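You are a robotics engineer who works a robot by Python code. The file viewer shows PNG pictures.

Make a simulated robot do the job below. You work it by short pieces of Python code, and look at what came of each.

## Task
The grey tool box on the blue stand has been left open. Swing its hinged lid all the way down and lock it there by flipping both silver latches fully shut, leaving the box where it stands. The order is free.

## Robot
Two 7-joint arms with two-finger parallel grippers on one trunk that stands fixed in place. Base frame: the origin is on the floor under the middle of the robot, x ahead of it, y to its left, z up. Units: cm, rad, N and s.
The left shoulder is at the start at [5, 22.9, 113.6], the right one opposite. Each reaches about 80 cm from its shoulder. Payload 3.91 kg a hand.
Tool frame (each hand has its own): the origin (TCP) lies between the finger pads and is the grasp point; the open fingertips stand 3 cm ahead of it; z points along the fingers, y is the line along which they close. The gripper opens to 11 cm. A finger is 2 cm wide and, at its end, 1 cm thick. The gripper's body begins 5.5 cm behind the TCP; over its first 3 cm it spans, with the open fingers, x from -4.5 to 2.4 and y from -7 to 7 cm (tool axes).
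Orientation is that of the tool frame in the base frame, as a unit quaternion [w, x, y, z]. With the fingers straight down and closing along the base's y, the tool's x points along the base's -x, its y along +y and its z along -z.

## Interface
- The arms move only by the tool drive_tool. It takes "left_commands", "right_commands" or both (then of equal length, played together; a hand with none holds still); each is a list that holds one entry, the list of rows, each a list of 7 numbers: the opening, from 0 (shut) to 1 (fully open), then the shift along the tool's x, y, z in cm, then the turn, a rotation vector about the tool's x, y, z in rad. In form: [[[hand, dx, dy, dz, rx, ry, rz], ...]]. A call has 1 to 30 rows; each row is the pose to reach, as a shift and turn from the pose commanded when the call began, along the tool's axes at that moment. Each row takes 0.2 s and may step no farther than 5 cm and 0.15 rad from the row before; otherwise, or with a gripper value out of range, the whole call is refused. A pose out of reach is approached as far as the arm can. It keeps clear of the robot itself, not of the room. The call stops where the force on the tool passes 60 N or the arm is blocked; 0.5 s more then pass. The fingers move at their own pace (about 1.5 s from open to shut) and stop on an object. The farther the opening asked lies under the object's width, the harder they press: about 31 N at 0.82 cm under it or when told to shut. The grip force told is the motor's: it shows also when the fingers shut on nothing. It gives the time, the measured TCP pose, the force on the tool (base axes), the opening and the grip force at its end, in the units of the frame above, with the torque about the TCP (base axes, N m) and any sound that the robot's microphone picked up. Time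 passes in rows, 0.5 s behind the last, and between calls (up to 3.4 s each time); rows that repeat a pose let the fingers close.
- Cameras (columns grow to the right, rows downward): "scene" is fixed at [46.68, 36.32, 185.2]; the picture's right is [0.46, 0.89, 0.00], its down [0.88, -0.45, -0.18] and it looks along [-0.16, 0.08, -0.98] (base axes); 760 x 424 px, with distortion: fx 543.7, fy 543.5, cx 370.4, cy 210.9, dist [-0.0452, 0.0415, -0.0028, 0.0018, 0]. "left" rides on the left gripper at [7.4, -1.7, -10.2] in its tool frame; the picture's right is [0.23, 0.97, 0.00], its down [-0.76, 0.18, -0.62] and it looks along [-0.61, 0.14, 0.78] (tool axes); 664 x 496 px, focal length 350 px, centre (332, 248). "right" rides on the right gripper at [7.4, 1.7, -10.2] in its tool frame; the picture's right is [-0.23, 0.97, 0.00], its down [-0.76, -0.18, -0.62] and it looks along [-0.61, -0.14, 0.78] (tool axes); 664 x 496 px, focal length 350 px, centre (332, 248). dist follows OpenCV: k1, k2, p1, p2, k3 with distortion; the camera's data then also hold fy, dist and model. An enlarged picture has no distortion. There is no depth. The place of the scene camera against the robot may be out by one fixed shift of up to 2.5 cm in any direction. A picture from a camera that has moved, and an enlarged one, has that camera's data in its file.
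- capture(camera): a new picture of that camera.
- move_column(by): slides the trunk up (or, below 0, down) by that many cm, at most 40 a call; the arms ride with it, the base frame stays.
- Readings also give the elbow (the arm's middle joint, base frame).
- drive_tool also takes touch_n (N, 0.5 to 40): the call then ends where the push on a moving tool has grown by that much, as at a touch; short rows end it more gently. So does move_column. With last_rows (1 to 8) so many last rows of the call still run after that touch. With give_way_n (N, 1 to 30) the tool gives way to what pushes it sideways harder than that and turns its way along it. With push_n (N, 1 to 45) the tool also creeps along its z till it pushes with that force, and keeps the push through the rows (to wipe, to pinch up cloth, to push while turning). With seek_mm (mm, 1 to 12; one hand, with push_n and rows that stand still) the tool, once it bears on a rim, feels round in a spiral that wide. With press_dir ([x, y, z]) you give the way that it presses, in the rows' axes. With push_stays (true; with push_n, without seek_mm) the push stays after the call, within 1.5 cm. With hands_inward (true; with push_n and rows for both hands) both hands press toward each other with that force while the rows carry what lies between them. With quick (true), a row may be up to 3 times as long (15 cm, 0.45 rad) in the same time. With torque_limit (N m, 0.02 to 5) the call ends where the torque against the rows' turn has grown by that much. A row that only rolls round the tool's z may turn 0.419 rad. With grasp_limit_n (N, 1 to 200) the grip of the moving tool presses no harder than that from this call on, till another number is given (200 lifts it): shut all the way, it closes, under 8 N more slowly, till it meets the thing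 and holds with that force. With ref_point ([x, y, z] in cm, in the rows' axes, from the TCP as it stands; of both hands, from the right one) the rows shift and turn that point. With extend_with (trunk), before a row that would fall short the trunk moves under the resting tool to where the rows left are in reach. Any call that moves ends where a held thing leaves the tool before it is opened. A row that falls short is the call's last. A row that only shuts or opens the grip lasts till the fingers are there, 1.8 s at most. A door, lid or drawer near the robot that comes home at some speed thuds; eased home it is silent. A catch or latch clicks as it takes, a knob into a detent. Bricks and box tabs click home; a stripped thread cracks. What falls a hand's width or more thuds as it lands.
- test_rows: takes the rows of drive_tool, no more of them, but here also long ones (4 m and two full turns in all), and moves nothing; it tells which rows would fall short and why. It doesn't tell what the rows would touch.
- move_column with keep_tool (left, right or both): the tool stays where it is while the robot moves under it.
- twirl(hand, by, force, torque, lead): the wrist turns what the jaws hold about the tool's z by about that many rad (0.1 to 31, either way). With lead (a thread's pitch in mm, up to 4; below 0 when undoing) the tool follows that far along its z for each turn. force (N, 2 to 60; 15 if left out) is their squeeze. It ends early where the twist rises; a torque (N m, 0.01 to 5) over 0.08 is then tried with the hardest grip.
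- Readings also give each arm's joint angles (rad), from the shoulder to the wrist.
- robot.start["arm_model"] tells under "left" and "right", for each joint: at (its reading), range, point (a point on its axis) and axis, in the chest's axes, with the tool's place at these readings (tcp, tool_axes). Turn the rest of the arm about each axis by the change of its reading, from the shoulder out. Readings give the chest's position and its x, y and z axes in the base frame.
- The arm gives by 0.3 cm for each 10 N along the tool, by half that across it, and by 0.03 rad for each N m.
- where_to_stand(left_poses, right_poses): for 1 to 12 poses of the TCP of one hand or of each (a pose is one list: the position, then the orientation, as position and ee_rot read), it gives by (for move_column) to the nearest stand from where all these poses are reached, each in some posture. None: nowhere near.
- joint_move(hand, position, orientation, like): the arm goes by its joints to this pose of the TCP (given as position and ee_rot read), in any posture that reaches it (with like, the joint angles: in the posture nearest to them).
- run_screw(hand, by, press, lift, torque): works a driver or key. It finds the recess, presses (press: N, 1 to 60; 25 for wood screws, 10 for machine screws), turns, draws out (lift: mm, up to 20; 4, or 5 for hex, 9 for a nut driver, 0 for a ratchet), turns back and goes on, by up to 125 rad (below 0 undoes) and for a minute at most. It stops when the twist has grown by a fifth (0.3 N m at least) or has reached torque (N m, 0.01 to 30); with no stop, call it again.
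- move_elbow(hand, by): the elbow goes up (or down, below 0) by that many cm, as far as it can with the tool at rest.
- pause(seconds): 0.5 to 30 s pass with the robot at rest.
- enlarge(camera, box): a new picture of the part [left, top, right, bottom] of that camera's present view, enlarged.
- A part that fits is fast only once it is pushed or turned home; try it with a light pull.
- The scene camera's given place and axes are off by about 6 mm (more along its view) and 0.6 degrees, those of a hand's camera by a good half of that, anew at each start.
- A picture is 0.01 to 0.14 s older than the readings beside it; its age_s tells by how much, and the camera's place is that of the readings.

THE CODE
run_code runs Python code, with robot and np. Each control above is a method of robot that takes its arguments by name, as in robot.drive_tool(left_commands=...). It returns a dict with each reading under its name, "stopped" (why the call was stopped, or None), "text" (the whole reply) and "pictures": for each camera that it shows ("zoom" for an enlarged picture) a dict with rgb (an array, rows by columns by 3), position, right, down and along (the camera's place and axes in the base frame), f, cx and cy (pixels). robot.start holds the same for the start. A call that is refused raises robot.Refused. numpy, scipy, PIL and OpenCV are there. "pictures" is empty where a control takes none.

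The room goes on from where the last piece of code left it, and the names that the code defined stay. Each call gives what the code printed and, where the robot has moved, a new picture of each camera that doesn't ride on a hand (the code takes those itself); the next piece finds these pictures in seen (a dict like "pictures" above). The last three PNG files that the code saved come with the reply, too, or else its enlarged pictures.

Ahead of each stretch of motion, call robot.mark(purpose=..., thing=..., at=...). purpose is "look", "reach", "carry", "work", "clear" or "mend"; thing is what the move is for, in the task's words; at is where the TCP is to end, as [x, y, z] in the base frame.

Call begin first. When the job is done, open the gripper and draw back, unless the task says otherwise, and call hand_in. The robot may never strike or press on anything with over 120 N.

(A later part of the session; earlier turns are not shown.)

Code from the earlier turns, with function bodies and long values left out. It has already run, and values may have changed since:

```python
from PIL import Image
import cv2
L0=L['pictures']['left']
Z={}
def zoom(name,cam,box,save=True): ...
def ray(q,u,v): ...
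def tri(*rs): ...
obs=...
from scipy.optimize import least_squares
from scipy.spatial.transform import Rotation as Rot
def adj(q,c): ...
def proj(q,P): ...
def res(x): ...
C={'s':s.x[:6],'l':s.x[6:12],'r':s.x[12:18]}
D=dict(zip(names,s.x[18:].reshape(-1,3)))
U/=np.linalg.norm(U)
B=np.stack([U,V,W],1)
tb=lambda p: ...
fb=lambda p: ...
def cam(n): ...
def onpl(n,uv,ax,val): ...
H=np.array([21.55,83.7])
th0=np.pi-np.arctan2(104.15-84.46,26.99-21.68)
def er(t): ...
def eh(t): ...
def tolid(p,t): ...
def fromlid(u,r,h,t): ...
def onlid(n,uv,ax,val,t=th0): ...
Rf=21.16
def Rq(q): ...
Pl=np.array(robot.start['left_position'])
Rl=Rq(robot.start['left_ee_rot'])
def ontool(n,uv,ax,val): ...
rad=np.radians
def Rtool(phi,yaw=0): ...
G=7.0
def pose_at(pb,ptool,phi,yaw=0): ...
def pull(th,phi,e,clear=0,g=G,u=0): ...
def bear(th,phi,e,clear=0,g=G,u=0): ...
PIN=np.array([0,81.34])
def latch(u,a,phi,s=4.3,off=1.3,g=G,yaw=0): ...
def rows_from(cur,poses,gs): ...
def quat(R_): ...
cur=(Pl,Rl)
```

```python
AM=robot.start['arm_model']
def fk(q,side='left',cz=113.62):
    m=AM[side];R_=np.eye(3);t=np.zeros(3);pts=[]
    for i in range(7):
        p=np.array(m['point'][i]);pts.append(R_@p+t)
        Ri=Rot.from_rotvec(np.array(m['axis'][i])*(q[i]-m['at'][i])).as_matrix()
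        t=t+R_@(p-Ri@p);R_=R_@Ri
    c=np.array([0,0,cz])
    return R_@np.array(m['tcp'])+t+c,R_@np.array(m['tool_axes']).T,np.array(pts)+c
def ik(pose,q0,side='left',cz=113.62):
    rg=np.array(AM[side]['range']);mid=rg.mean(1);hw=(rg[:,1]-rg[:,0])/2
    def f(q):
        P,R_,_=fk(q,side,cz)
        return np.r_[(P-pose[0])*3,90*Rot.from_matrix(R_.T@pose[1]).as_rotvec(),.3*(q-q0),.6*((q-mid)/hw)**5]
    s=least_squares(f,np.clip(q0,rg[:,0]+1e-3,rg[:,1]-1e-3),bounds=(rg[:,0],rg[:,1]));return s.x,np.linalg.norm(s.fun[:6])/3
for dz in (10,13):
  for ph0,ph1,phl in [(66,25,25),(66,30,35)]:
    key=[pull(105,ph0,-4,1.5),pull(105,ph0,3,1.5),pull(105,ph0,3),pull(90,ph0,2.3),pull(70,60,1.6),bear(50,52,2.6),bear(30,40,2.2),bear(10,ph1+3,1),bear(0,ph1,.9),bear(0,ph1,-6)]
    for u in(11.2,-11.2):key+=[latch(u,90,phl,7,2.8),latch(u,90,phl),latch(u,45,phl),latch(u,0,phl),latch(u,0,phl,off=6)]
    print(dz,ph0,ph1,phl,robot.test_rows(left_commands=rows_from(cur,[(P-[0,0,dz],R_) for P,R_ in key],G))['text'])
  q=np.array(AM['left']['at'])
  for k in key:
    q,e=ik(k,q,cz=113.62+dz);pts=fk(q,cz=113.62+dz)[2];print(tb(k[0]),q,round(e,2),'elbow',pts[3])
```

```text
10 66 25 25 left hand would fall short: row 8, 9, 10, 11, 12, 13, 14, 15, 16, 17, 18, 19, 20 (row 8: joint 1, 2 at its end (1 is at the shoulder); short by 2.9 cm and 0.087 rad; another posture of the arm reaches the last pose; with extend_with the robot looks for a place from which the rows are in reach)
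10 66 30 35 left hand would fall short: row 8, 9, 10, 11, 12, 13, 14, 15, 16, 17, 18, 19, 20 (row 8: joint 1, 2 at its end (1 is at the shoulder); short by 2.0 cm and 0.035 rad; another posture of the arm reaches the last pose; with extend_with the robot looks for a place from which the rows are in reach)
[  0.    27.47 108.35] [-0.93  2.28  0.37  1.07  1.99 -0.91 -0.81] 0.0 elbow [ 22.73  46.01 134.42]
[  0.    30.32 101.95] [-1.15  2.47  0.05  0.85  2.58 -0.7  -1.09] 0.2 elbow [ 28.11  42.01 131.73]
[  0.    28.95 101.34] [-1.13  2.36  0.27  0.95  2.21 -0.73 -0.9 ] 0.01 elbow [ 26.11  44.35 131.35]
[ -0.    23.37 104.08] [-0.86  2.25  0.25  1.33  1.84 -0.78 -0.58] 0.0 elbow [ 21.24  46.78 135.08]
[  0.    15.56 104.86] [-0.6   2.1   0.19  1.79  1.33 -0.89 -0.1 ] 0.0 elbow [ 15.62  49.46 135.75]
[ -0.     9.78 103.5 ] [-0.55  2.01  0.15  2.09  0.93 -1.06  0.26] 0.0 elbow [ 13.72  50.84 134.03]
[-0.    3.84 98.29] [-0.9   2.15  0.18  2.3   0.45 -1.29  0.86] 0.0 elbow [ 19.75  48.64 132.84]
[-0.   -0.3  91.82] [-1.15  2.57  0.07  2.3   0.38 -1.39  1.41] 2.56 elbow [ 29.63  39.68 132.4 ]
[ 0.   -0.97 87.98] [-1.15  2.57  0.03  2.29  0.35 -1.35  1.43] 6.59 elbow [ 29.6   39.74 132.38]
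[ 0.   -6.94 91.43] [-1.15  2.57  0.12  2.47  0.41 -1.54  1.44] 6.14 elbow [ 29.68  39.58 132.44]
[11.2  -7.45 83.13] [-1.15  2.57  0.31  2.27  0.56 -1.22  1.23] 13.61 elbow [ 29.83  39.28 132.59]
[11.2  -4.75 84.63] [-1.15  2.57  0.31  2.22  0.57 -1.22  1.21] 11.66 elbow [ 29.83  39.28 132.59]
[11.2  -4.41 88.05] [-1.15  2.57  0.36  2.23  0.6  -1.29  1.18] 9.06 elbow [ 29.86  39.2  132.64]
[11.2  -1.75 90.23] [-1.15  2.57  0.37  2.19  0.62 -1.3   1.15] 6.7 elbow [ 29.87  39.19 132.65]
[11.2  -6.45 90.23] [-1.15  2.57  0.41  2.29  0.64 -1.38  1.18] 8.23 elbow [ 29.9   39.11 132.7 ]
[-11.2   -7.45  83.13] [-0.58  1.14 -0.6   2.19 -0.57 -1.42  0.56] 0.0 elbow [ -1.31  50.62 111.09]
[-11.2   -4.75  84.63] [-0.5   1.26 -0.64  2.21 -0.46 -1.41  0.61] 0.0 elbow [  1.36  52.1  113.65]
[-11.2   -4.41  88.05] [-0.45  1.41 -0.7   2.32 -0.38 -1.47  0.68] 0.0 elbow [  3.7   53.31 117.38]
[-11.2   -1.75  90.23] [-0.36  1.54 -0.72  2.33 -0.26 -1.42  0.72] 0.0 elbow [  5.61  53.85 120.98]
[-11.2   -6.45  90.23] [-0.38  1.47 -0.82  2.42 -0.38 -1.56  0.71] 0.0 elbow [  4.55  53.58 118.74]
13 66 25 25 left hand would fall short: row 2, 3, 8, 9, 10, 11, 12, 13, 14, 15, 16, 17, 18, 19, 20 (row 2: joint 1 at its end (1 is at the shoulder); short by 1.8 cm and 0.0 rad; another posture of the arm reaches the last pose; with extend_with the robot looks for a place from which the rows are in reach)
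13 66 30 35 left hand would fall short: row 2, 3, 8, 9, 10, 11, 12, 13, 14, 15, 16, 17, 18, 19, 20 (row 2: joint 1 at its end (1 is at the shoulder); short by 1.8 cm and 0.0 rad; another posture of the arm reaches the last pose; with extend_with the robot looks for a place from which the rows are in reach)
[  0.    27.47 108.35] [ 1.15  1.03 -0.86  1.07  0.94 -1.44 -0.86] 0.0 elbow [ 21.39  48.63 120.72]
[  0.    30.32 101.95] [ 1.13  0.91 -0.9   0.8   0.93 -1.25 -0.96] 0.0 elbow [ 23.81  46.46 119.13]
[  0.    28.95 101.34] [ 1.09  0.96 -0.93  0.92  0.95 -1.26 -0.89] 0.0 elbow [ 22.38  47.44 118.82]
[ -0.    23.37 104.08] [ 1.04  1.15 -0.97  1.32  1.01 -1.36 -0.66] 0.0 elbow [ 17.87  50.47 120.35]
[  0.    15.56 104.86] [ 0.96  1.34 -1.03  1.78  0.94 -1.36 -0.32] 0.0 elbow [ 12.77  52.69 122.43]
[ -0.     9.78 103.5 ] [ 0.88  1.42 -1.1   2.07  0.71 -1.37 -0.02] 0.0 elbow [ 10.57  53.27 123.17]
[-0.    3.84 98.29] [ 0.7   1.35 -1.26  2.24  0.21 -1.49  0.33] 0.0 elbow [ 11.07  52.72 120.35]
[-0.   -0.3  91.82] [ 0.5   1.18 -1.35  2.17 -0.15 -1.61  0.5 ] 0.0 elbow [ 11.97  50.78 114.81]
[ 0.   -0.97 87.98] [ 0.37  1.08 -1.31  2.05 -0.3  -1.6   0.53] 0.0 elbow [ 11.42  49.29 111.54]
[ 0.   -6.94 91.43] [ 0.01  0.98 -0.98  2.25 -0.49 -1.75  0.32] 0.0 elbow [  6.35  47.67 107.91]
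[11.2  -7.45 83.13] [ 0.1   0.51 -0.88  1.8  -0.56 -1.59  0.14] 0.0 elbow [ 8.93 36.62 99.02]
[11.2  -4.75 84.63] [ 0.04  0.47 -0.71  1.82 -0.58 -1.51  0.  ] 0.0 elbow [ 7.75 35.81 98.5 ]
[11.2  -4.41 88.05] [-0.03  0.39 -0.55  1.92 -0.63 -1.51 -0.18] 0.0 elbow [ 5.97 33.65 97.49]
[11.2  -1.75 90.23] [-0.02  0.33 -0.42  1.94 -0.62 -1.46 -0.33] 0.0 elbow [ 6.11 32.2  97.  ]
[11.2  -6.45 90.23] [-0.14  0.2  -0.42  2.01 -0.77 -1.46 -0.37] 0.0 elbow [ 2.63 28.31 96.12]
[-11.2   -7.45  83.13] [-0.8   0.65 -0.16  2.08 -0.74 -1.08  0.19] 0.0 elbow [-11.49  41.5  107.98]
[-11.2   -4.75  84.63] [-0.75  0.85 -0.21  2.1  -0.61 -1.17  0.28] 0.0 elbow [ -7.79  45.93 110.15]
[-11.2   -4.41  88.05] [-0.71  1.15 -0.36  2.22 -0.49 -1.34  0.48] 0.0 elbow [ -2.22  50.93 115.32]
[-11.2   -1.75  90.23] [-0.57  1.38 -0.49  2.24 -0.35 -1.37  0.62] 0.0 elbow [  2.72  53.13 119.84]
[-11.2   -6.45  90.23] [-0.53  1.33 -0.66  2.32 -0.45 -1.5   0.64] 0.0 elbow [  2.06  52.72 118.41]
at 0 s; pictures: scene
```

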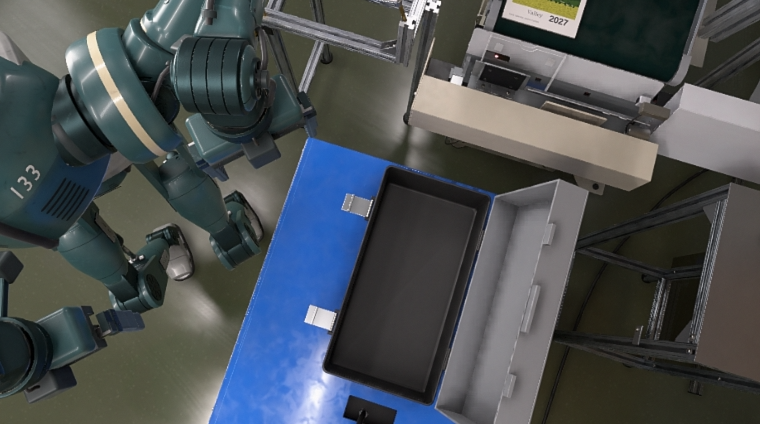

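```python
for dz in (0,7,11):
    cz=113.62+dz
    q=np.array([1.15,1.03,-.86,1.07,.94,-1.44,-.86]);print('dz',dz)
    for k in key:
        q,e=ik(k,q,cz=cz);pts=fk(q,cz=cz)[2];print(tb(k[0]),q,round(e,2),'elbow',pts[3],'wrist',pts[5])
pre=pose_at([0,23.5,115],[0,0,0],66)
qpre,e=ik(pre,np.array([1.15,1.03,-.86,1.07,.94,-1.44,-.86]),cz=cz);print(qpre,e)
q0=np.array(AM['left']['at'])
for t in np.linspace(0,1,9):
    P,R_,pts=fk(q0+(qpre-q0)*t,cz=cz);print(tb(P),R_[:,2]@B,pts[3])
```

```text
24.26  47.28 113.15] wrist [ 52.83  54.33 119.31]
[  0.    28.95 101.34] [ 1.51  1.02 -1.25  0.95  1.12 -1.44 -0.9 ] 0.0 elbow [ 22.73  48.41 113.14] wrist [ 51.86  53.37 118.7 ]
[ -0.    23.37 104.08] [ 1.6   1.18 -1.36  1.3   1.19 -1.54 -0.71] 0.0 elbow [ 18.67  50.78 114.5 ] wrist [ 47.9   49.44 121.43]
[  0.    15.56 104.86] [ 1.67  1.35 -1.45  1.76  1.15 -1.58 -0.43] 0.0 elbow [ 13.55  52.75 114.74] wrist [ 41.11  42.69 121.31]
[ -0.     9.78 103.5 ] [ 1.66  1.45 -1.5   2.1   1.01 -1.59 -0.19] 0.0 elbow [ 10.59  53.45 114.28] wrist [ 35.45  37.06 118.47]
[-0.    3.84 98.29] [ 1.49  1.48 -1.62  2.41  0.61 -1.63  0.15] 0.0 elbow [  9.72  53.6  113.13] wrist [ 29.22  30.86 110.51]
[-0.   -0.3  91.82] [ 1.21  1.37 -1.74  2.48  0.2  -1.74  0.43] 0.01 elbow [ 12.5   52.88 110.47] wrist [ 25.31  26.97 102.17]
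[ 0.   -0.97 87.98] [ 1.02  1.29 -1.72  2.41  0.01 -1.77  0.51] 0.0 elbow [ 13.66  52.19 107.91] wrist [24.46 26.13 97.48]
[ 0.   -6.94 91.43] [-0.19  0.61 -0.37  2.51 -0.58 -1.8  -0.39] 2.61 elbow [ 1.84 40.18 87.99] wrist [22.35 21.22 99.13]
[11.2  -7.45 83.13] [-0.11  0.15 -0.41  2.18 -0.79 -1.59 -0.54] 0.0 elbow [ 3.49 26.87 82.84] wrist [28.38 14.24 94.02]
[11.2  -4.75 84.63] [-0.08  0.08 -0.29  2.18 -0.76 -1.54 -0.67] 0.0 elbow [ 4.57 24.85 82.62] wrist [30.3  16.15 95.52]
[11.2  -4.41 88.05] [-0.03  0.01 -0.25  2.24 -0.78 -1.58 -0.81] 0.0 elbow [ 6.14 22.77 82.57] wrist [30.54 16.39 98.94]
[11.2  -1.75 90.23] [ 0.06 -0.   -0.17  2.23 -0.73 -1.6  -0.91] 0.0 elbow [ 8.96 22.49 82.81] wrist [ 32.43  18.26 101.12]
[11.2  -6.45 90.23] [-0.03 -0.05 -0.29  2.31 -0.85 -1.63 -0.88] 0.0 elbow [ 6.07 20.67 82.65] wrist [ 29.09  14.95 101.12]
[-11.2   -7.45  83.13] [-0.84  0.03  0.34  2.51 -0.35 -0.94 -0.79] 0.43 elbow [-16.73  24.46  91.47] wrist [12.7  30.23 93.6 ]
[-11.2   -4.75  84.63] [-0.73  0.07  0.42  2.51 -0.22 -1.04 -0.89] 0.27 elbow [-14.24  25.98  89.42] wrist [14.61 32.13 95.28]
[-11.2   -4.41  88.05] [-0.64  0.09  0.48  2.51 -0.15 -1.1  -0.97] 2.68 elbow [-11.96  26.56  87.85] wrist [15.93 33.39 96.76]
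[-11.2   -1.75  90.23] [-0.52  0.19  0.55  2.51 -0.04 -1.26 -1.02] 2.22 elbow [-8.56 29.8  86.53] wrist [17.88 35.34 99.72]
[-11.2   -6.45  90.23] [-0.63  0.03  0.49  2.51 -0.17 -1.06 -1.02] 5.63 elbow [-11.79  24.64  87.54] wrist [15.69 33.03 96.39]
dz 7
[  0.    27.47 108.35] [ 1.35  1.04 -0.99  1.06  1.   -1.53 -0.88] 0.0 elbow [ 21.98  48.78 117.95] wrist [ 50.81  52.33 125.7 ]
[  0.    30.32 101.95] [ 1.3   0.96 -1.04  0.85  1.01 -1.34 -0.95] 0.0 elbow [ 23.73  47.32 116.4 ] wrist [ 52.83  54.33 119.31]
[  0.    28.95 101.34] [ 1.27  1.02 -1.08  0.96  1.05 -1.34 -0.88] 0.0 elbow [ 22.31  48.33 116.28] wrist [ 51.86  53.37 118.7 ]
[ -0.    23.37 104.08] [ 1.3   1.18 -1.15  1.33  1.1  -1.44 -0.67] 0.0 elbow [ 18.1   50.93 117.76] wrist [ 47.9   49.44 121.43]
[  0.    15.56 104.86] [ 1.28  1.37 -1.22  1.79  1.04 -1.46 -0.37] 0.0 elbow [ 12.92  52.9  118.98] wrist [ 41.11  42.69 121.31]
[ -0.     9.78 103.5 ] [ 1.23  1.46 -1.29  2.11  0.85 -1.46 -0.1 ] 0.0 elbow [ 10.28  53.49 119.35] wrist [ 35.45  37.06 118.47]
[-0.    3.84 98.29] [ 1.05  1.43 -1.44  2.34  0.39 -1.54  0.27] 0.0 elbow [ 10.58  53.33 117.73] wrist [ 29.22  30.86 110.51]
[-0.   -0.3  91.82] [ 0.82  1.28 -1.56  2.33  0.   -1.68  0.49] 0.0 elbow [ 12.93  52.03 113.27] wrist [ 25.3   26.97 102.17]
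[ 0.   -0.97 87.98] [ 0.66  1.19 -1.52  2.23 -0.16 -1.7   0.54] 0.0 elbow [ 13.21  50.97 110.15] wrist [24.46 26.13 97.48]
[ 0.   -6.94 91.43] [ 0.21  1.09 -1.09  2.43 -0.34 -1.9   0.32] 0.01 elbow [  9.28  49.58 105.29] wrist [ 20.22  21.92 100.93]
[11.2  -7.45 83.13] [ 0.11  0.54 -0.83  1.99 -0.52 -1.72  0.01] 0.0 elbow [ 9.37 37.54 93.57] wrist [28.38 14.25 94.03]
[11.2  -4.75 84.63] [ 0.    0.42 -0.58  2.   -0.6  -1.59 -0.21] 0.0 elbow [ 6.75 34.48 91.84] wrist [30.3  16.15 95.52]
[11.2  -4.41 88.05] [-0.06  0.25 -0.4   2.09 -0.68 -1.55 -0.45] 0.0 elbow [ 5.06 29.84 90.34] wrist [30.54 16.39 98.94]
[11.2  -1.75 90.23] [-0.03  0.17 -0.27  2.09 -0.67 -1.51 -0.61] 0.0 elbow [ 6.11 27.53 89.92] wrist [ 32.43  18.26 101.12]
[11.2  -6.45 90.23] [-0.13  0.07 -0.33  2.17 -0.81 -1.51 -0.62] 0.0 elbow [ 2.95 24.38 89.66] wrist [ 29.09  14.95 101.12]
[-11.2   -7.45  83.13] [-0.86  0.14  0.22  2.3  -0.56 -0.83 -0.48] 0.0 elbow [-16.94  27.74  99.16] wrist [12.59 30.13 94.02]
[-11.2   -4.75  84.63] [-0.78  0.14  0.3   2.31 -0.42 -0.87 -0.63] 0.0 elbow [-15.21  27.94  97.57] wrist [14.51 32.03 95.52]
[-11.2   -4.41  88.05] [-0.76  0.11  0.36  2.41 -0.31 -0.95 -0.77] 0.0 elbow [-14.81  27.08  97.05] wrist [14.75 32.27 98.94]
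[-11.2   -1.75  90.23] [-0.66  0.15  0.44  2.42 -0.19 -1.04 -0.87] 0.0 elbow [-12.3   28.33  95.39] wrist [ 16.64  34.15 101.12]
[-11.2   -6.45  90.23] [-0.79  0.02  0.38  2.51 -0.29 -0.96 -0.86] 0.04 elbow [-15.79  24.17  97.57] wrist [ 13.31  30.84 101.09]
dz 11
[  0.    27.47 108.35] [ 1.24  1.04 -0.95  1.07  0.99 -1.46 -0.85] 0.0 elbow [ 21.46  48.87 120.16] wrist [ 50.81  52.33 125.7 ]
[  0.    30.32 101.95] [ 1.2   0.94 -0.99  0.83  0.99 -1.28 -0.94] 0.0 elbow [ 23.69  46.95 118.5 ] wrist [ 52.83  54.33 119.31]
[  0.    28.95 101.34] [ 1.16  0.99 -1.02  0.94  1.01 -1.28 -0.87] 0.0 elbow [ 22.29  47.92 118.28] wrist [ 51.86  53.37 118.7 ]
[ -0.    23.37 104.08] [ 1.14  1.17 -1.06  1.33  1.06 -1.37 -0.66] 0.0 elbow [ 17.9   50.75 119.82] wrist [ 47.9   49.44 121.43]
[  0.    15.56 104.86] [ 1.09  1.36 -1.12  1.79  0.98 -1.38 -0.33] 0.0 elbow [ 12.8   52.81 121.54] wrist [ 41.11  42.69 121.31]
[ -0.     9.78 103.5 ] [ 1.02  1.44 -1.2   2.09  0.76 -1.39 -0.04] 0.0 elbow [ 10.47  53.38 122.13] wrist [ 35.45  37.06 118.47]
[-0.    3.84 98.29] [ 0.84  1.38 -1.35  2.28  0.27 -1.51  0.32] 0.0 elbow [ 11.07  52.98 119.76] wrist [ 29.22  30.86 110.51]
[-0.   -0.3  91.82] [ 0.63  1.22 -1.45  2.23 -0.1  -1.64  0.51] 0.0 elbow [ 12.61  51.28 114.52] wrist [ 25.3   26.97 102.17]
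[ 0.   -0.97 87.98] [ 0.48  1.12 -1.41  2.11 -0.25 -1.64  0.55] 0.0 elbow [ 12.35  49.96 111.25] wrist [24.46 26.13 97.48]
[ 0.   -6.94 91.43] [ 0.08  1.02 -1.02  2.32 -0.44 -1.81  0.32] 0.0 elbow [  7.48  48.44 107.11] wrist [ 20.22  21.92 100.93]
[11.2  -7.45 83.13] [ 0.11  0.53 -0.88  1.87 -0.54 -1.64  0.11] 0.0 elbow [ 9.25 37.19 97.36] wrist [28.38 14.25 94.03]
[11.2  -4.75 84.63] [ 0.04  0.47 -0.68  1.88 -0.57 -1.55 -0.05] 0.0 elbow [ 7.56 35.8  96.47] wrist [30.3  16.15 95.53]
[11.2  -4.41 88.05] [-0.04  0.36 -0.51  1.98 -0.64 -1.53 -0.26] 0.0 elbow [ 5.63 32.8  95.18] wrist [30.54 16.39 98.95]
[11.2  -1.75 90.23] [-0.03  0.28 -0.37  2.   -0.63 -1.48 -0.42] 0.0 elbow [ 5.92 30.86 94.6 ] wrist [ 32.43  18.26 101.12]
[11.2  -6.45 90.23] [-0.14  0.16 -0.38  2.07 -0.79 -1.47 -0.46] 0.0 elbow [ 2.5  26.99 93.92] wrist [ 29.09  14.95 101.12]
[-11.2   -7.45  83.13] [-0.85  0.31  0.09  2.16 -0.71 -0.86 -0.19] 0.0 elbow [-15.81  32.44 103.62] wrist [12.59 30.13 94.02]
[-11.2   -4.75  84.63] [-0.8   0.29  0.17  2.17 -0.57 -0.86 -0.34] 0.0 elbow [-14.74  32.21 102.51] wrist [14.51 32.03 95.52]
[-11.2   -4.41  88.05] [-0.79  0.22  0.26  2.28 -0.45 -0.89 -0.53] 0.0 elbow [-15.09  30.22 102.08] wrist [14.75 32.27 98.94]
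[-11.2   -1.75  90.23] [-0.71  0.22  0.35  2.3  -0.3  -0.94 -0.69] 0.0 elbow [-13.18  30.27 100.53] wrist [ 16.63  34.15 101.12]
[-11.2   -6.45  90.23] [-0.82  0.05  0.31  2.39 -0.41 -0.86 -0.71] 0.0 elbow [-16.22  25.18 102.04] wrist [ 13.3   30.83 101.12]
[ 1.4   1.14 -1.05  1.29  1.08 -1.62 -0.75] 0.0007031204691762249
[ -7.27 -12.4  133.02] [ 0.  0. -1.] [ -1.96  48.07 141.45]
[ -8.58  -6.54 132.38] [ 0.14  0.05 -0.99] [ -1.65  50.35 137.57]
[ -9.73  -0.79 130.58] [ 0.24  0.09 -0.97] [ -0.44  52.09 133.76]
[-10.24   4.62 127.79] [ 0.29  0.13 -0.95] [  1.62  53.26 130.26]
[ -9.81   9.52 124.36] [ 0.29  0.16 -0.94] [  4.42  53.85 127.27]
[ -8.37  13.82 120.83] [ 0.26  0.2  -0.94] [  7.81  53.84 124.96]
[ -6.07  17.51 117.75] [ 0.2   0.25 -0.95] [ 11.58  53.24 123.46]
[ -3.19  20.7  115.65] [ 0.11  0.31 -0.94] [ 15.51  52.08 122.84]
[ -0.   23.5 115. ] [ 0.    0.41 -0.91] [ 19.39  50.39 123.11]
at 0 s; pictures: none, as the robot has not moved
```

```python
fl=lambda a:[float(x) for x in a]
def show(r,side='left'):
    global last,cur
    last=r;cur=(np.array(r[side+'_position']),Rq(r[side+'_ee_rot']))
    z=cur[1][:,2]@B
    print('t',r['t'],'stop',r['stopped'],'tcp',tb(cur[0]),'pitch',round(float(np.degrees(np.arctan2(-z[2],z[1]))),1),'F',np.array(r[side+'_force'])@B,'gap',r[side+'_finger_gap'],'q',r[side+'_joint angles'],'elbow',r[side+'_elbow'],'chest',r['chest position'])
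    for k in r:
        if k not in robot.start:print(k,r[k])
def snap(name,side='left'):
    q=robot.capture(camera=side)['pictures'][side];Z[name]=q;Image.fromarray(q['rgb']).save(name+'.png');return q
pre=pose_at([0,24.8,114.3],[0,0,0],66)
robot.mark(purpose='reach',thing='lid of the tool box',at=fl(pre[0]))
show(robot.move_column(by=12))
qpre,e=ik(pre,qpre,cz=last['chest position'][2])
r=robot.joint_move(hand='left',position=fl(pre[0]),orientation=quat(pre[1]),like=fl(qpre));show(r);print(r['text'])
snap('l6')
```

```text
t 2.0 stop None tcp [ -7.33 -12.33 133.91] pitch 90.0 F [-0.    0.57 -0.2 ] gap 11.0 q [0.501, 2.182, 0.201, 2.059, 2.447, -1.88, 0.536] elbow [-1.98, 48.1, 142.17] chest [0.09, 0.05, 125.51]
t 4.8 stop None tcp [ -0.01  24.85 114.27] pitch 66.3 F [-0.28  0.42  1.1 ] gap 11.0 q [1.435, 1.127, -1.15, 1.216, 1.101, -1.545, -0.768] elbow [20.07, 50.16, 124.23] chest [-0.04, -0.06, 125.64]
t: 4.8
left_position: [54.43, 55.94, 114.27]
left_ee_rot: [0.077, 0.376, 0.904, 0.19]
left_force: [0.1, 0.5, 1.1]
left_torque: [0.01, -0.01, -0.02]
left_finger_gap: 11.0
left_finger_force: 0.2
left_joint angles: [1.435, 1.127, -1.15, 1.216, 1.101, -1.545, -0.768]
left_elbow: [20.07, 50.16, 124.23]
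right_position: [34.71, 6.34, 133.99]
right_ee_rot: [0.0, 0.0, 1.0, 0.001]
right_force: [-0.2, 0.0, 0.2]
right_torque: [0.02, 0.0, 0.0]
right_finger_gap: 10.98
right_finger_force: 0.1
right_joint angles: [2.035, -0.005, -1.204, 1.372, -1.147, 1.981, -1.587]
right_elbow: [32.58, -20.91, 140.37]
trunk travel left (down, up): [-47.6, 2.7]
chest position: [-0.04, -0.06, 125.64]
chest axes: [[1.0, 0.0, 0.0], [0.0, 1.0, -0.0001], [0.0, 0.0001, 1.0]]
at 5 s; pictures: scene, l6.png
```

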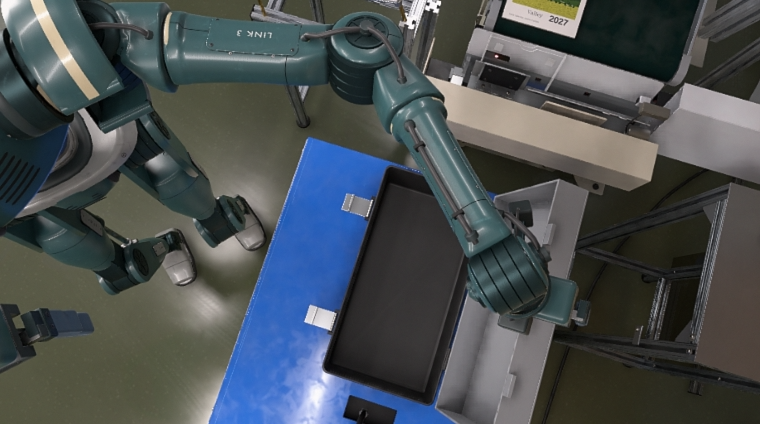

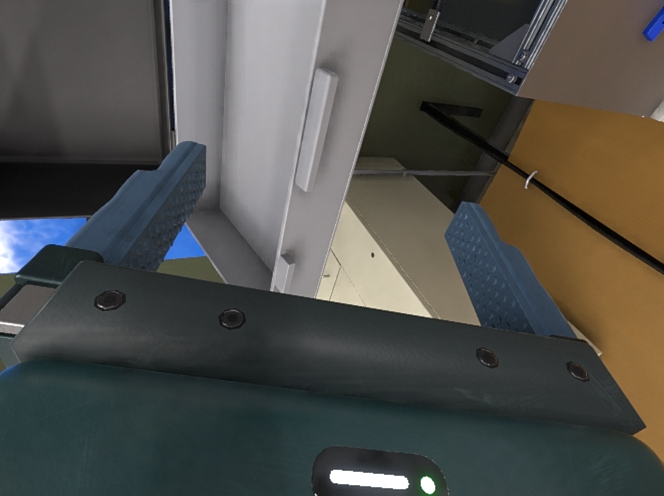

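```python
Rl0=Rl.copy()
def camh(n):
    # hand camera correction rides with the tool
    q=Z[n];M=np.stack([q['right'],q['down'],q['along']],1)@np.stack([L0['right'],L0['down'],L0['along']],1).T
    return adj(q,np.r_[M@C['l'][:3],M@C['l'][3:]])
def cam(n):return camh(n) if n[0]=='l' else adj(Z[n],C[n[0]])
def boxedges(f,a,b,c):
    import itertools
    P=list(itertools.product(a,b,c));return [(f(*p),f(*q)) for i,p in enumerate(P) for q in P[i+1:] if sum(x!=y for x,y in zip(p,q))==1]
def model(th):
    f=lambda u,r,h:fromlid(u,r,h,rad(th))
    return boxedges(f,(-20,20),(.7,21.16),(0,5.3))+boxedges(f,(-3.4,3.4),(21.16,22.45),(.2,.75))+boxedges(f,(9.6,12.8),(21.16,22.4),(.07,.62))+boxedges(f,(-9.6,-12.8),(21.16,22.4),(.07,.62))+boxedges(lambda *p:np.array(p),(-20,20),(.6,21.1),(70.8,83.7))
def overlay(n,edges,out='ov.png'):
    im=Z[n]['rgb'].copy();q=cam(n)
    for a,b in edges:
        P=fb(np.linspace(a,b,40));P=P[(P-q['position'])@q['along']>2]
        if len(P)>1:cv2.polylines(im,[np.round(proj(q,P)*8).astype(np.int32)],False,(255,0,0),1,cv2.LINE_AA,3)
    Image.fromarray(im).save(out)
zoom('l7','left',[140,50,420,300]);overlay('l7',model(105.1));zoom('l8','left',[240,55,400,205])
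```

```text
l7 (496, 664, 3) 695.3 435.2 392.8
l8 (496, 664, 3) 1158.8 371.7 638.2
at 5 s; pictures: l7.png, ov.png, l8.png
```

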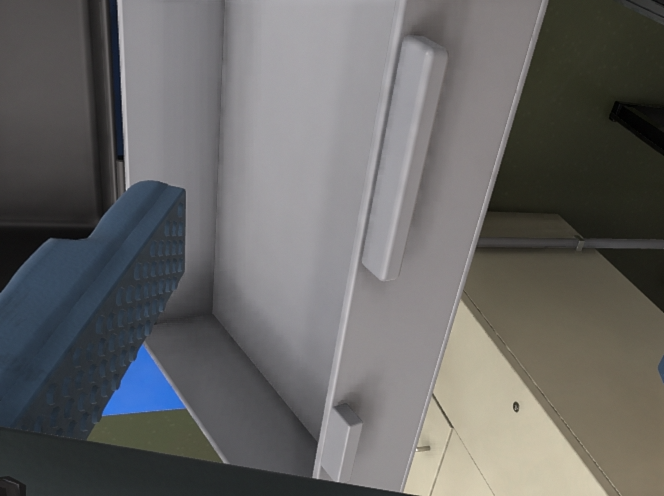

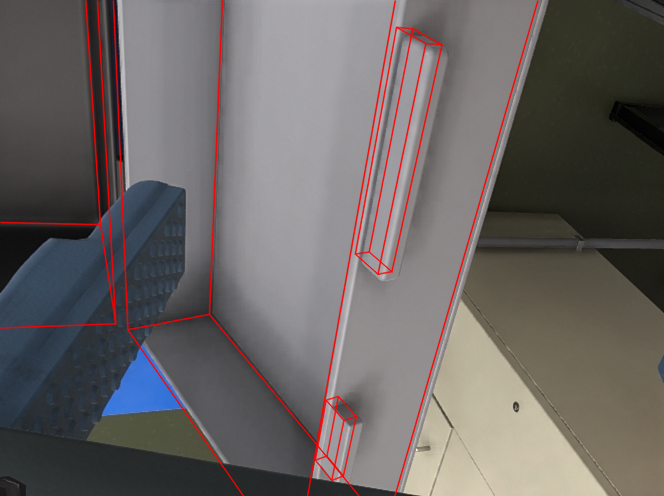

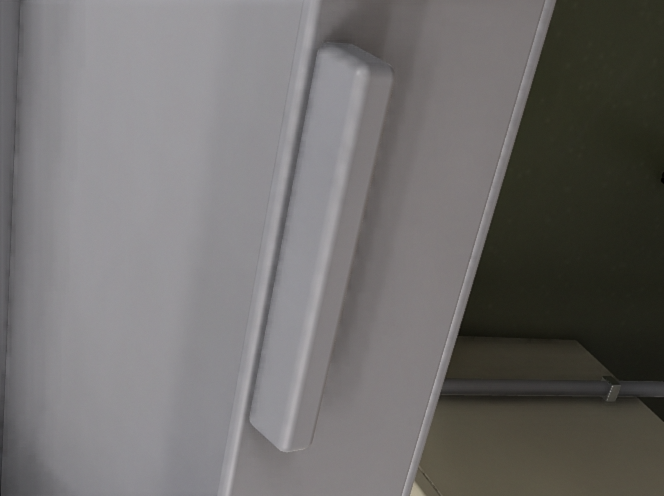

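```python
from scipy.interpolate import PchipInterpolator
G=6.8
def pitch(R_):z=R_[:,2]@B;return np.degrees(np.arctan2(-z[2],np.hypot(z[0],z[1])))
def path(keys,n,ease=True):
    P=np.array([k[0] for k in keys]);R0_=keys[0][1];rv=np.array([Rot.from_matrix(R0_.T@k[1]).as_rotvec() for k in keys])
    t=np.r_[0,np.cumsum(n)]
    f=PchipInterpolator(np.r_[-1,t,t[-1]+1],np.vstack([np.c_[P,rv][0],np.c_[P,rv],np.c_[P,rv][-1]]))
    return [(x[:3],R0_@Rot.from_rotvec(x[3:]).as_matrix()) for x in f(np.arange(1,t[-1]+1))]
cmd=pre
def go(keys,n,g=None,**kw):
    global cmd
    ps=path([cmd]+keys,n);rows=rows_from(cmd,ps,G if g is None else g)
    t=robot.test_rows(left_commands=rows)['text'];print(t)
    if 'fall short:' in t:return None
    r=robot.drive_tool(left_commands=rows,**kw);show(r)
    cmd=cur if r['stopped'] else ps[-1]
    print('aim',tb(ps[-1][0]),round(pitch(ps[-1][1]),1));return r
keys=[pull(105,66,3,1.4,g=G)]
robot.mark(purpose='reach',thing='lid of the tool box',at=fl(keys[-1][0]))
r=go(keys,[8],g=list(np.linspace(10.2,G,8)))
if r and not r['stopped'] and np.linalg.norm(r['left_force'])<4:
    keys=[pull(105,66,3,g=G),pull(95,66,2.6,g=G),pull(85,65,2.3,g=G)]
    robot.mark(purpose='work',thing='lid of the tool box',at=fl(keys[-1][0]))
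    r=go(keys,[3,3,4])
snap('l9');overlay('l9',model(85))
```

```text
every row is in reach
t 6.9 stop None tcp [  0.01  30.11 101.85] pitch 66.2 F [ 0.71 -0.42 -0.4 ] gap 6.8 q [1.25, 0.96, -1.159, 0.824, 1.089, -1.215, -0.913] elbow [23.64, 47.17, 120.15] chest [-0.05, -0.07, 125.64]
left joints allow a turn about the tool's z of [2.094, -4.014]
aim [  0.    30.32 101.95] 66.0
every row is in reach
t 9.2 stop None tcp [ -0.11  21.64 104.63] pitch 65.3 F [-0.71  0.56  1.2 ] gap 6.79 q [1.197, 1.227, -1.194, 1.429, 1.084, -1.337, -0.565] elbow [16.39, 51.53, 121.7] chest [-0.05, -0.07, 125.6]
left joints allow a turn about the tool's z of [2.443, -3.665]
aim [  0.    21.61 104.44] 65.0
at 9 s; pictures: scene, l9.png, ov.png
```

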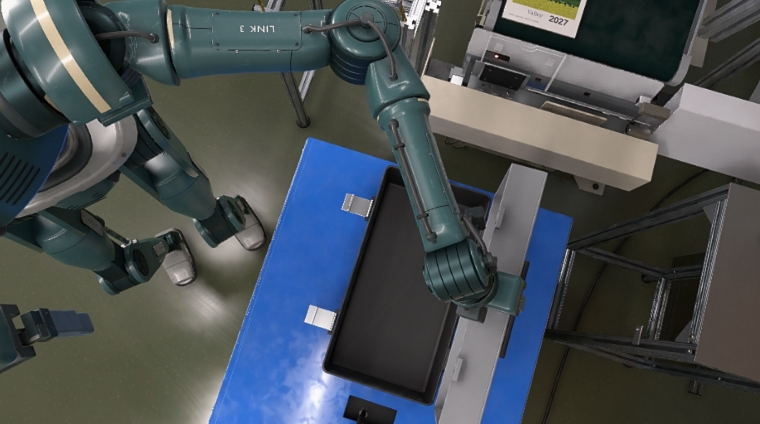

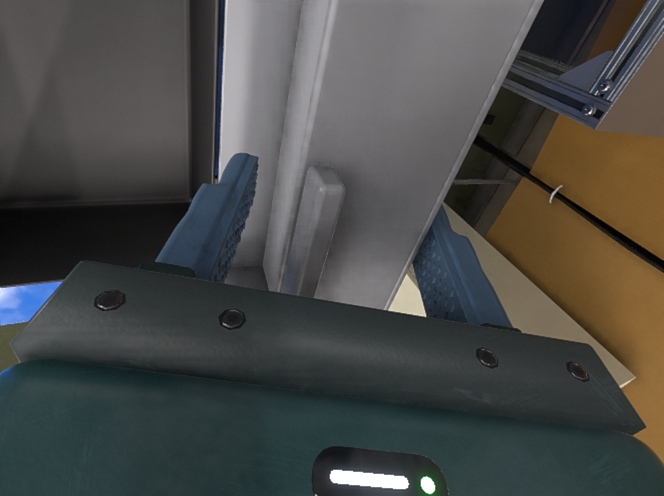

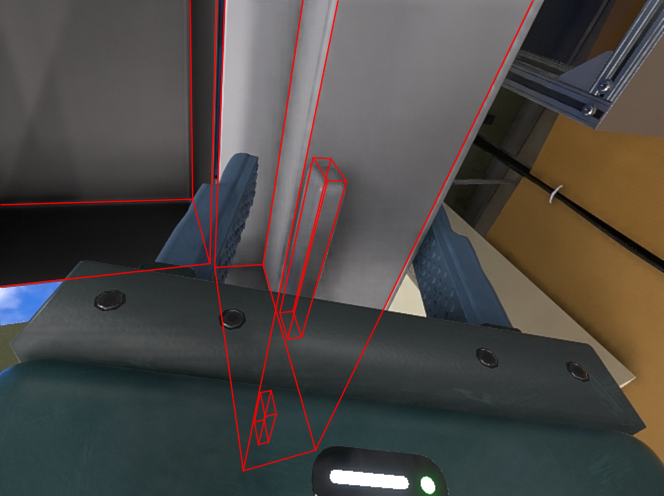

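```python
keys=[pull(72,62,1.9,g=G),bear(54,54,3.0,g=G),bear(40,45,2.6,g=G),bear(27,37,2.1,g=G),bear(14,29,1.5,g=G)]
robot.mark(purpose='work',thing='lid of the tool box',at=fl(keys[-1][0]))
r=go(keys,[4,4,4,4,5])
snap('l10');overlay('l10',model(14))
```

```text
every row is in reach
t 13.7 stop None tcp [-0.04  0.13 93.1 ] pitch 28.9 F [-0.14 -0.42 -3.  ] gap 6.82 q [0.728, 1.201, -1.59, 2.206, -0.154, -1.676, 0.562] elbow [13.66, 50.97, 116.05] chest [-0.11, -0.01, 125.44]
left joints allow a turn about the tool's z of [4.014, -2.618]
aim [-0.    0.15 93.03] 29.0
at 14 s; pictures: scene, l10.png, ov.png
```

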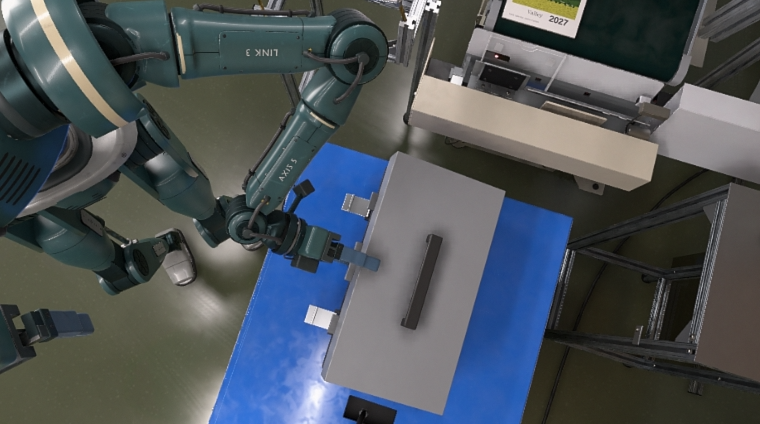

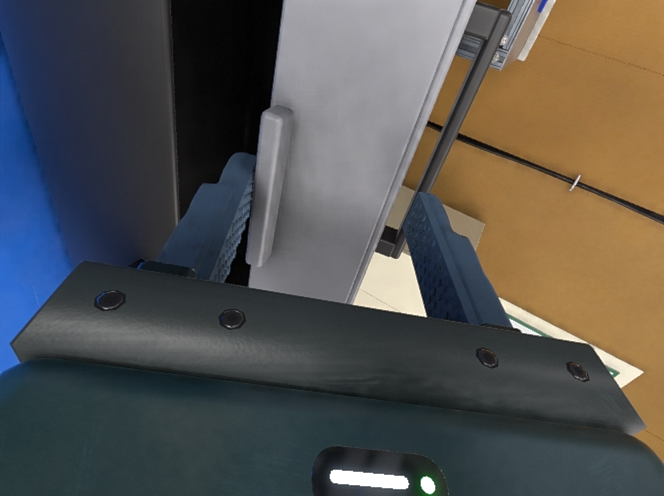

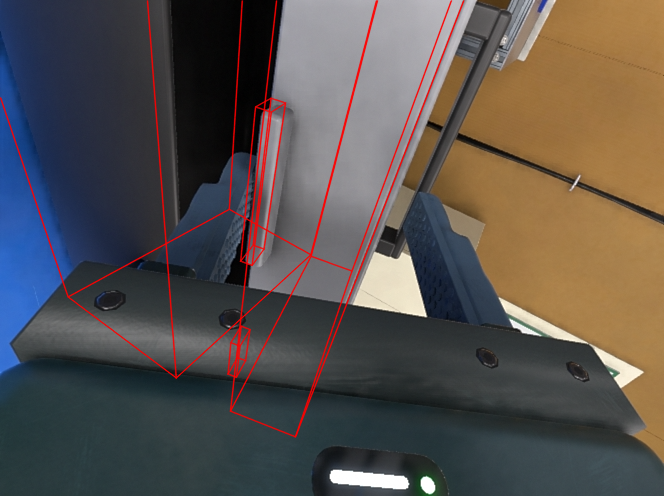

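```python
zoom('l11','left',[150,90,390,280]);zoom('s9','scene',[315,225,405,295])
```

```text
l11 (496, 664, 3) 914.9 493.9 412.5
s9 (422, 760, 3) 3259.6 442.7 -84.9
at 14 s; pictures: l11.png, s9.png
```

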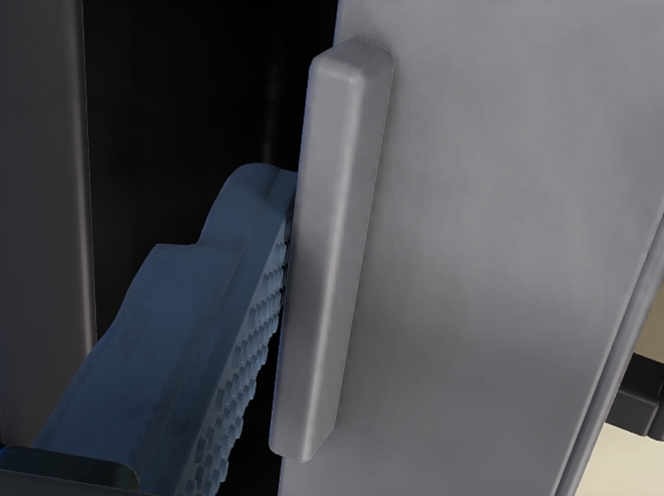

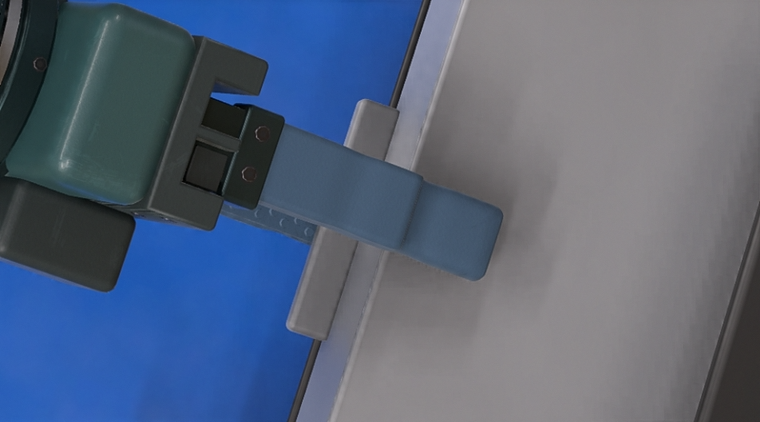

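```python
def ontool(n,uv,ax,val):
    o,d=ray(cam(n),*uv);o=(o-cur[0])@cur[1];d=d@cur[1]
    return o+d*(val-o[ax])/d[ax]
totool=lambda p:(p-cur[0])@cur[1]
print('lip top front near',[ (totool(p),tb(p),e) for p,e in [tri(ray(cam('l11'),362,72),ray(cam('s9'),359,96))]])
print('lip top front far',[ (totool(p),tb(p),e) for p,e in [tri(ray(cam('l11'),305,466),ray(cam('s9'),285,329))]])
print('lip top root near',[ (totool(p),tb(p),e) for p,e in [tri(ray(cam('l11'),395,48),ray(cam('s9'),399,109))]])
print('upper tip in scene',ontool('s9',(505,210),1,4.0),ontool('s9',(483,283),1,4.0))
print('lip in scene',ontool('s9',(359,96),1,-2.8),ontool('s9',(285,329),1,-2.8))
print('lower tip corner',ontool('l11',(299,172),0,1.0),ontool('l11',(299,172),1,-3.41))
print('upper tip corner',ontool('l10',(418,190),0,1.0),ontool('l10',(418,190),1,3.41))
# lip length known -> depth from hand camera alone
for Lp in (6.7,6.8):
    o,d1=ray(cam('l11'),362,72);_,d2=ray(cam('l11'),305,466)
    t=np.linalg.lstsq(np.c_[-d1,d2],U*Lp,rcond=None)[0];print(Lp,totool(o+t[0]*d1),tb(o+t[0]*d1))
```

```text
lip top front near [(array([ 3.35, -2.54,  1.18]), array([-3.39, -0.06, 90.3 ]), [0.02, 0.02])]
lip top front far [(array([-3.57, -2.58,  1.34]), array([ 3.53,  0.04, 90.2 ]), [0.06, 0.06])]
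lip top root near [(array([ 3.36, -2.23,  2.37]), array([-3.4 ,  1.14, 90.  ]), [0.03, 0.03])]
upper tip in scene [1.06 4.   3.34] [-1.01  4.    3.37]
lip in scene [ 3.4  -2.8   1.31] [-3.61 -2.8   1.39]
lower tip corner [ 1.   -3.38  2.95] [ 0.86 -3.41  3.23]
upper tip corner [1.   3.44 3.01] [1.04 3.41 2.94]
6.7 [ 3.33 -2.54  1.18] [-3.37 -0.06 90.29]
6.8 [ 3.27 -2.55  1.35] [-3.31  0.09 90.2 ]
at 14 s; pictures: none, as the robot has not moved
```

```python
keys=[bear(7,26,1.05,g=G),bear(2,24,.95,g=G),bear(-0.8,24,.95,g=G)]
end=(keys[-1][0]-[0,0,1.3],keys[-1][1])
robot.mark(purpose='work',thing='lid of the tool box',at=fl(end[0]))
r=go(keys,[5,5,5])
if r and not r['stopped'] and np.linalg.norm(r['left_force'])<4:
    r=go([end],[8],touch_n=4)
snap('l12');overlay('l12',model(0));zoom('s10','scene',[290,170,430,350])
```

```text
every row is in reach
t 16.9 stop None tcp [-0.09 -1.32 87.86] pitch 23.1 F [0.28 0.28 9.8 ] gap 6.95 q [0.616, 1.054, -1.649, 2.032, -0.339, -1.744, 0.674] elbow [14.72, 48.86, 111.37] chest [0.0, -0.0, 125.59]
left joints allow a turn about the tool's z of [4.189, -3.491]
heard thud
aim [-0.   -1.39 87.53] 24.0
s10 (422, 760, 3) 1265.8 404.5 95.2
at 17 s; pictures: scene, l12.png, ov.png, s10.png
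```

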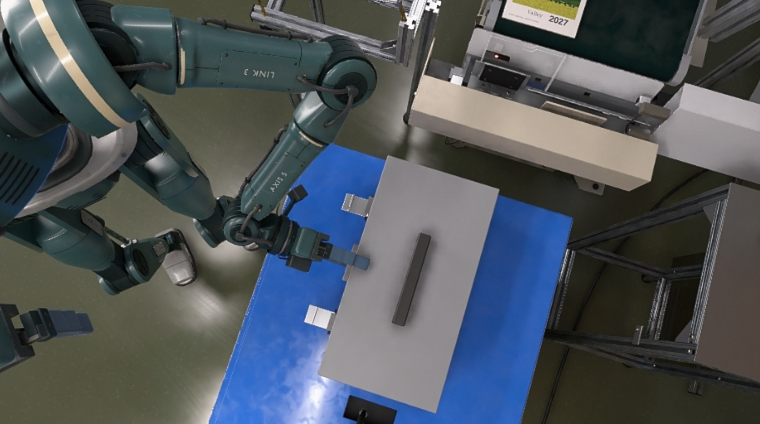

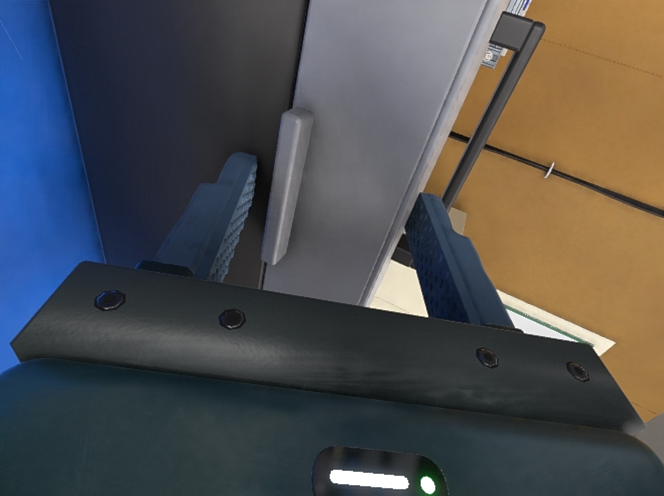

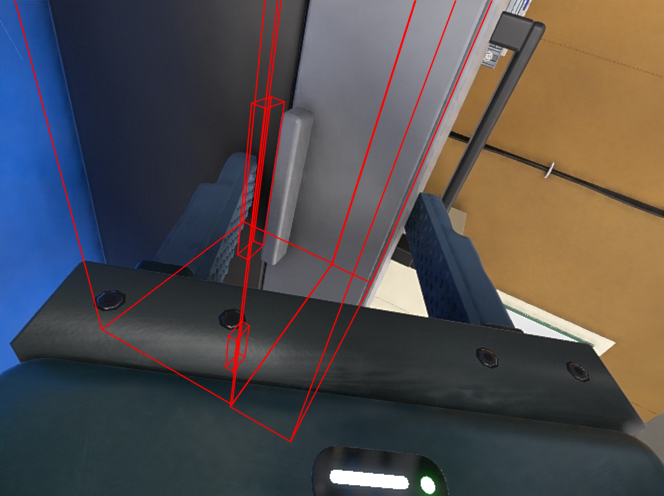

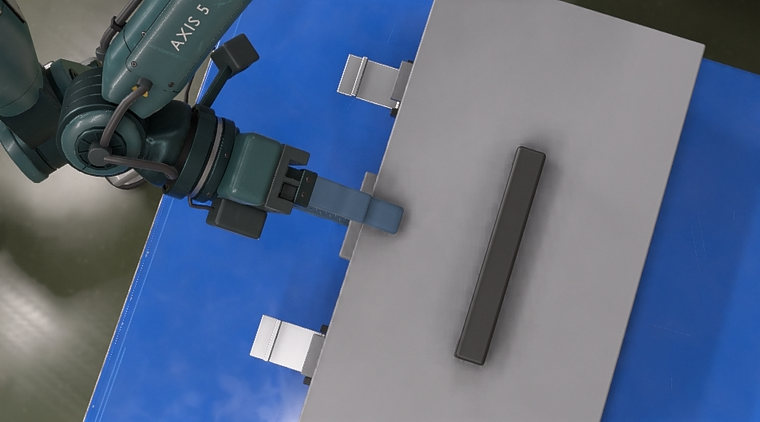

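```python
zoom('l13','left',[190,90,430,280]);zoom('s11','scene',[310,225,400,295]);zoom('l14','left',[250,0,370,90])
```

```text
l13 (496, 664, 3) 914.9 389.4 412.5
s11 (422, 760, 3) 3259.6 472.7 -84.9
l14 (496, 664, 3) 1931.4 453.2 1366.8
at 17 s; pictures: l13.png, s11.png, l14.png
```

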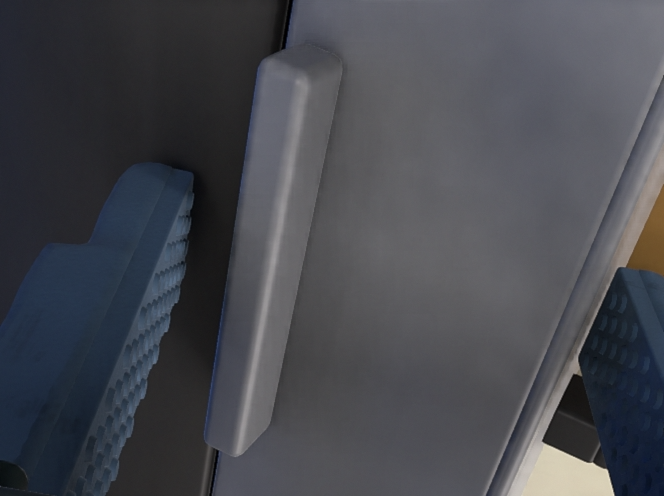

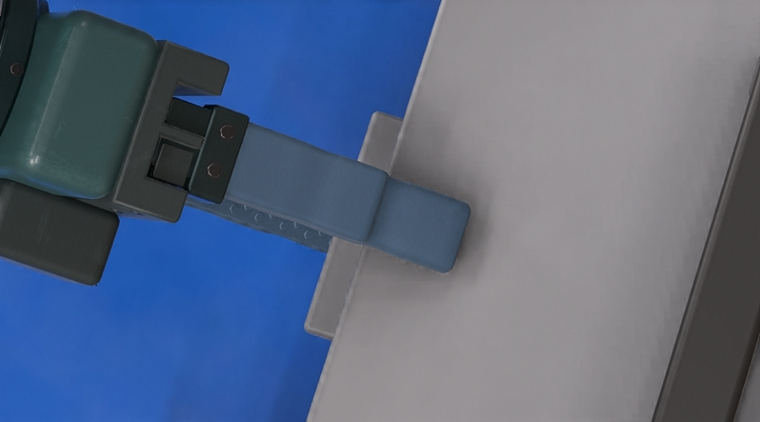

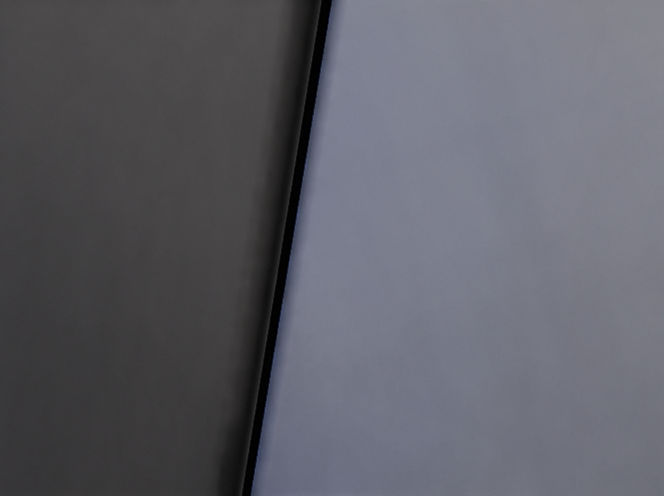

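```python
zoom('s12','scene',[320,160,440,240]);zoom('s13','scene',[280,290,420,390]);snap('r3','right')
```

```text
s12 (422, 760, 3) 2860.2 329.5 267.8
s13 (422, 760, 3) 2257.7 466.0 -329.3
at 17 s; pictures: s12.png, s13.png, r3.png
```

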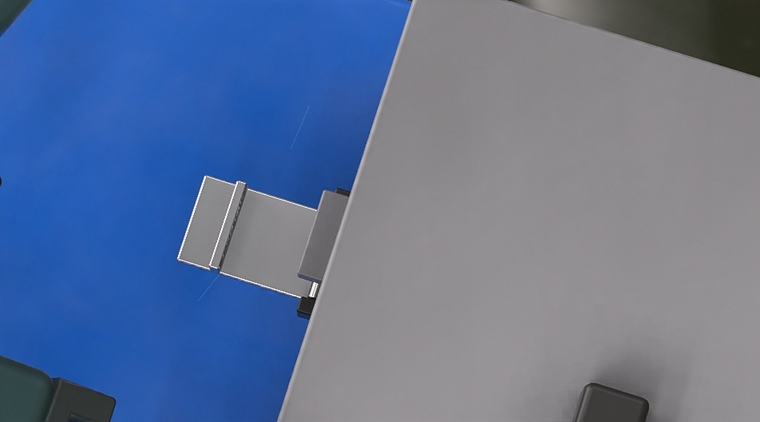

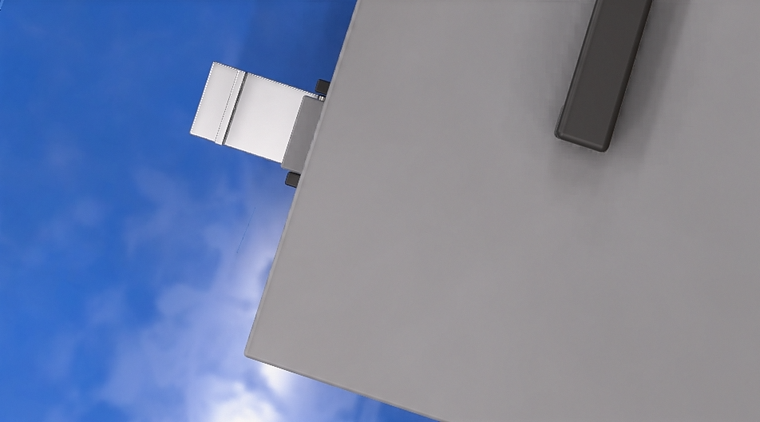

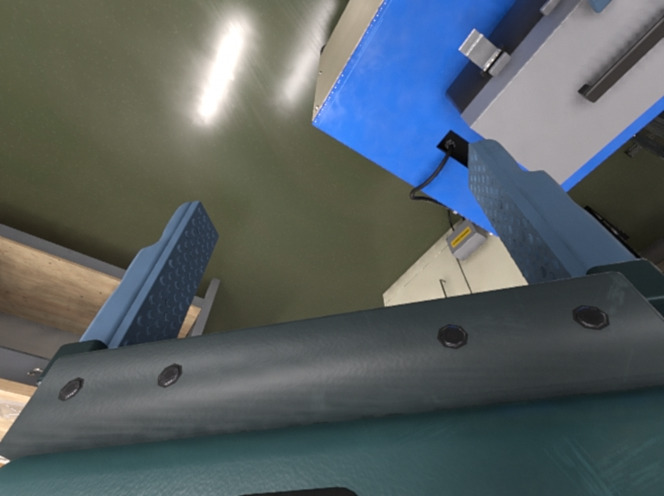

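```python
for k,a,b in [('near',(307,75),(373,110)),('far',(238,460),(303,331)),('root',(343,55),(411,122))]:
    p,e=tri(ray(cam('l13'),*a),ray(cam('s11'),*b));print(k,tb(p),e)
print('seam',onpl('l14',(290,240),1,0.5),onpl('l13',(215,475),1,0.5))
print('foot of box',onpl('l12',(70,110),1,0.75),onpl('l12',(100,255),1,0.75))
print('upper tip',tb(cur[0]+cur[1]@[0,3.47,3]),'lower tip',tb(cur[0]+cur[1]@[0,-3.47,3]))
for z in (81.34,81.7,82.0):
    print(z,[onpl(n,uv,2,z) for k in('Bp1','Ap1') for n,uv in obs[k].items()])
zoom('r4','right',[440,0,580,110])
```

```text
near [-3.4  -0.66 85.66] [0.01, 0.01]
far [ 3.51 -0.56 85.61] [0.07, 0.07]
root [-3.41  0.54 85.61] [0.01, 0.01]
seam [-5.36  0.5  84.75] [ 5.1   0.5  84.75]
foot of box [ 1.06  0.75 72.58] [10.94  0.75 72.41]
upper tip [-0.1   2.8  89.88] lower tip [-0.08  0.08 83.49]
81.34 [array([ 9.52, -0.01, 81.34]), array([ 9.56,  0.02, 81.34]), array([ 9.53,  0.02, 81.34]), array([-12.94,  -0.01,  81.34]), array([-12.9 ,   0.02,  81.34])]
81.7 [array([ 9.51,  0.01, 81.7 ]), array([ 9.42, -0.11, 81.7 ]), array([ 9.56, -0.18, 81.7 ]), array([-12.86,   0.01,  81.7 ]), array([-12.89,  -0.11,  81.7 ])]
82.0 [array([ 9.51,  0.03, 82.  ]), array([ 9.29, -0.22, 82.  ]), array([ 9.6 , -0.35, 82.  ]), array([-12.8 ,   0.02,  82.  ]), array([-12.88,  -0.23,  82.  ])]
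r4 (496, 664, 3) 1580.2 -470.6 1118.3
at 17 s; pictures: r4.png
```

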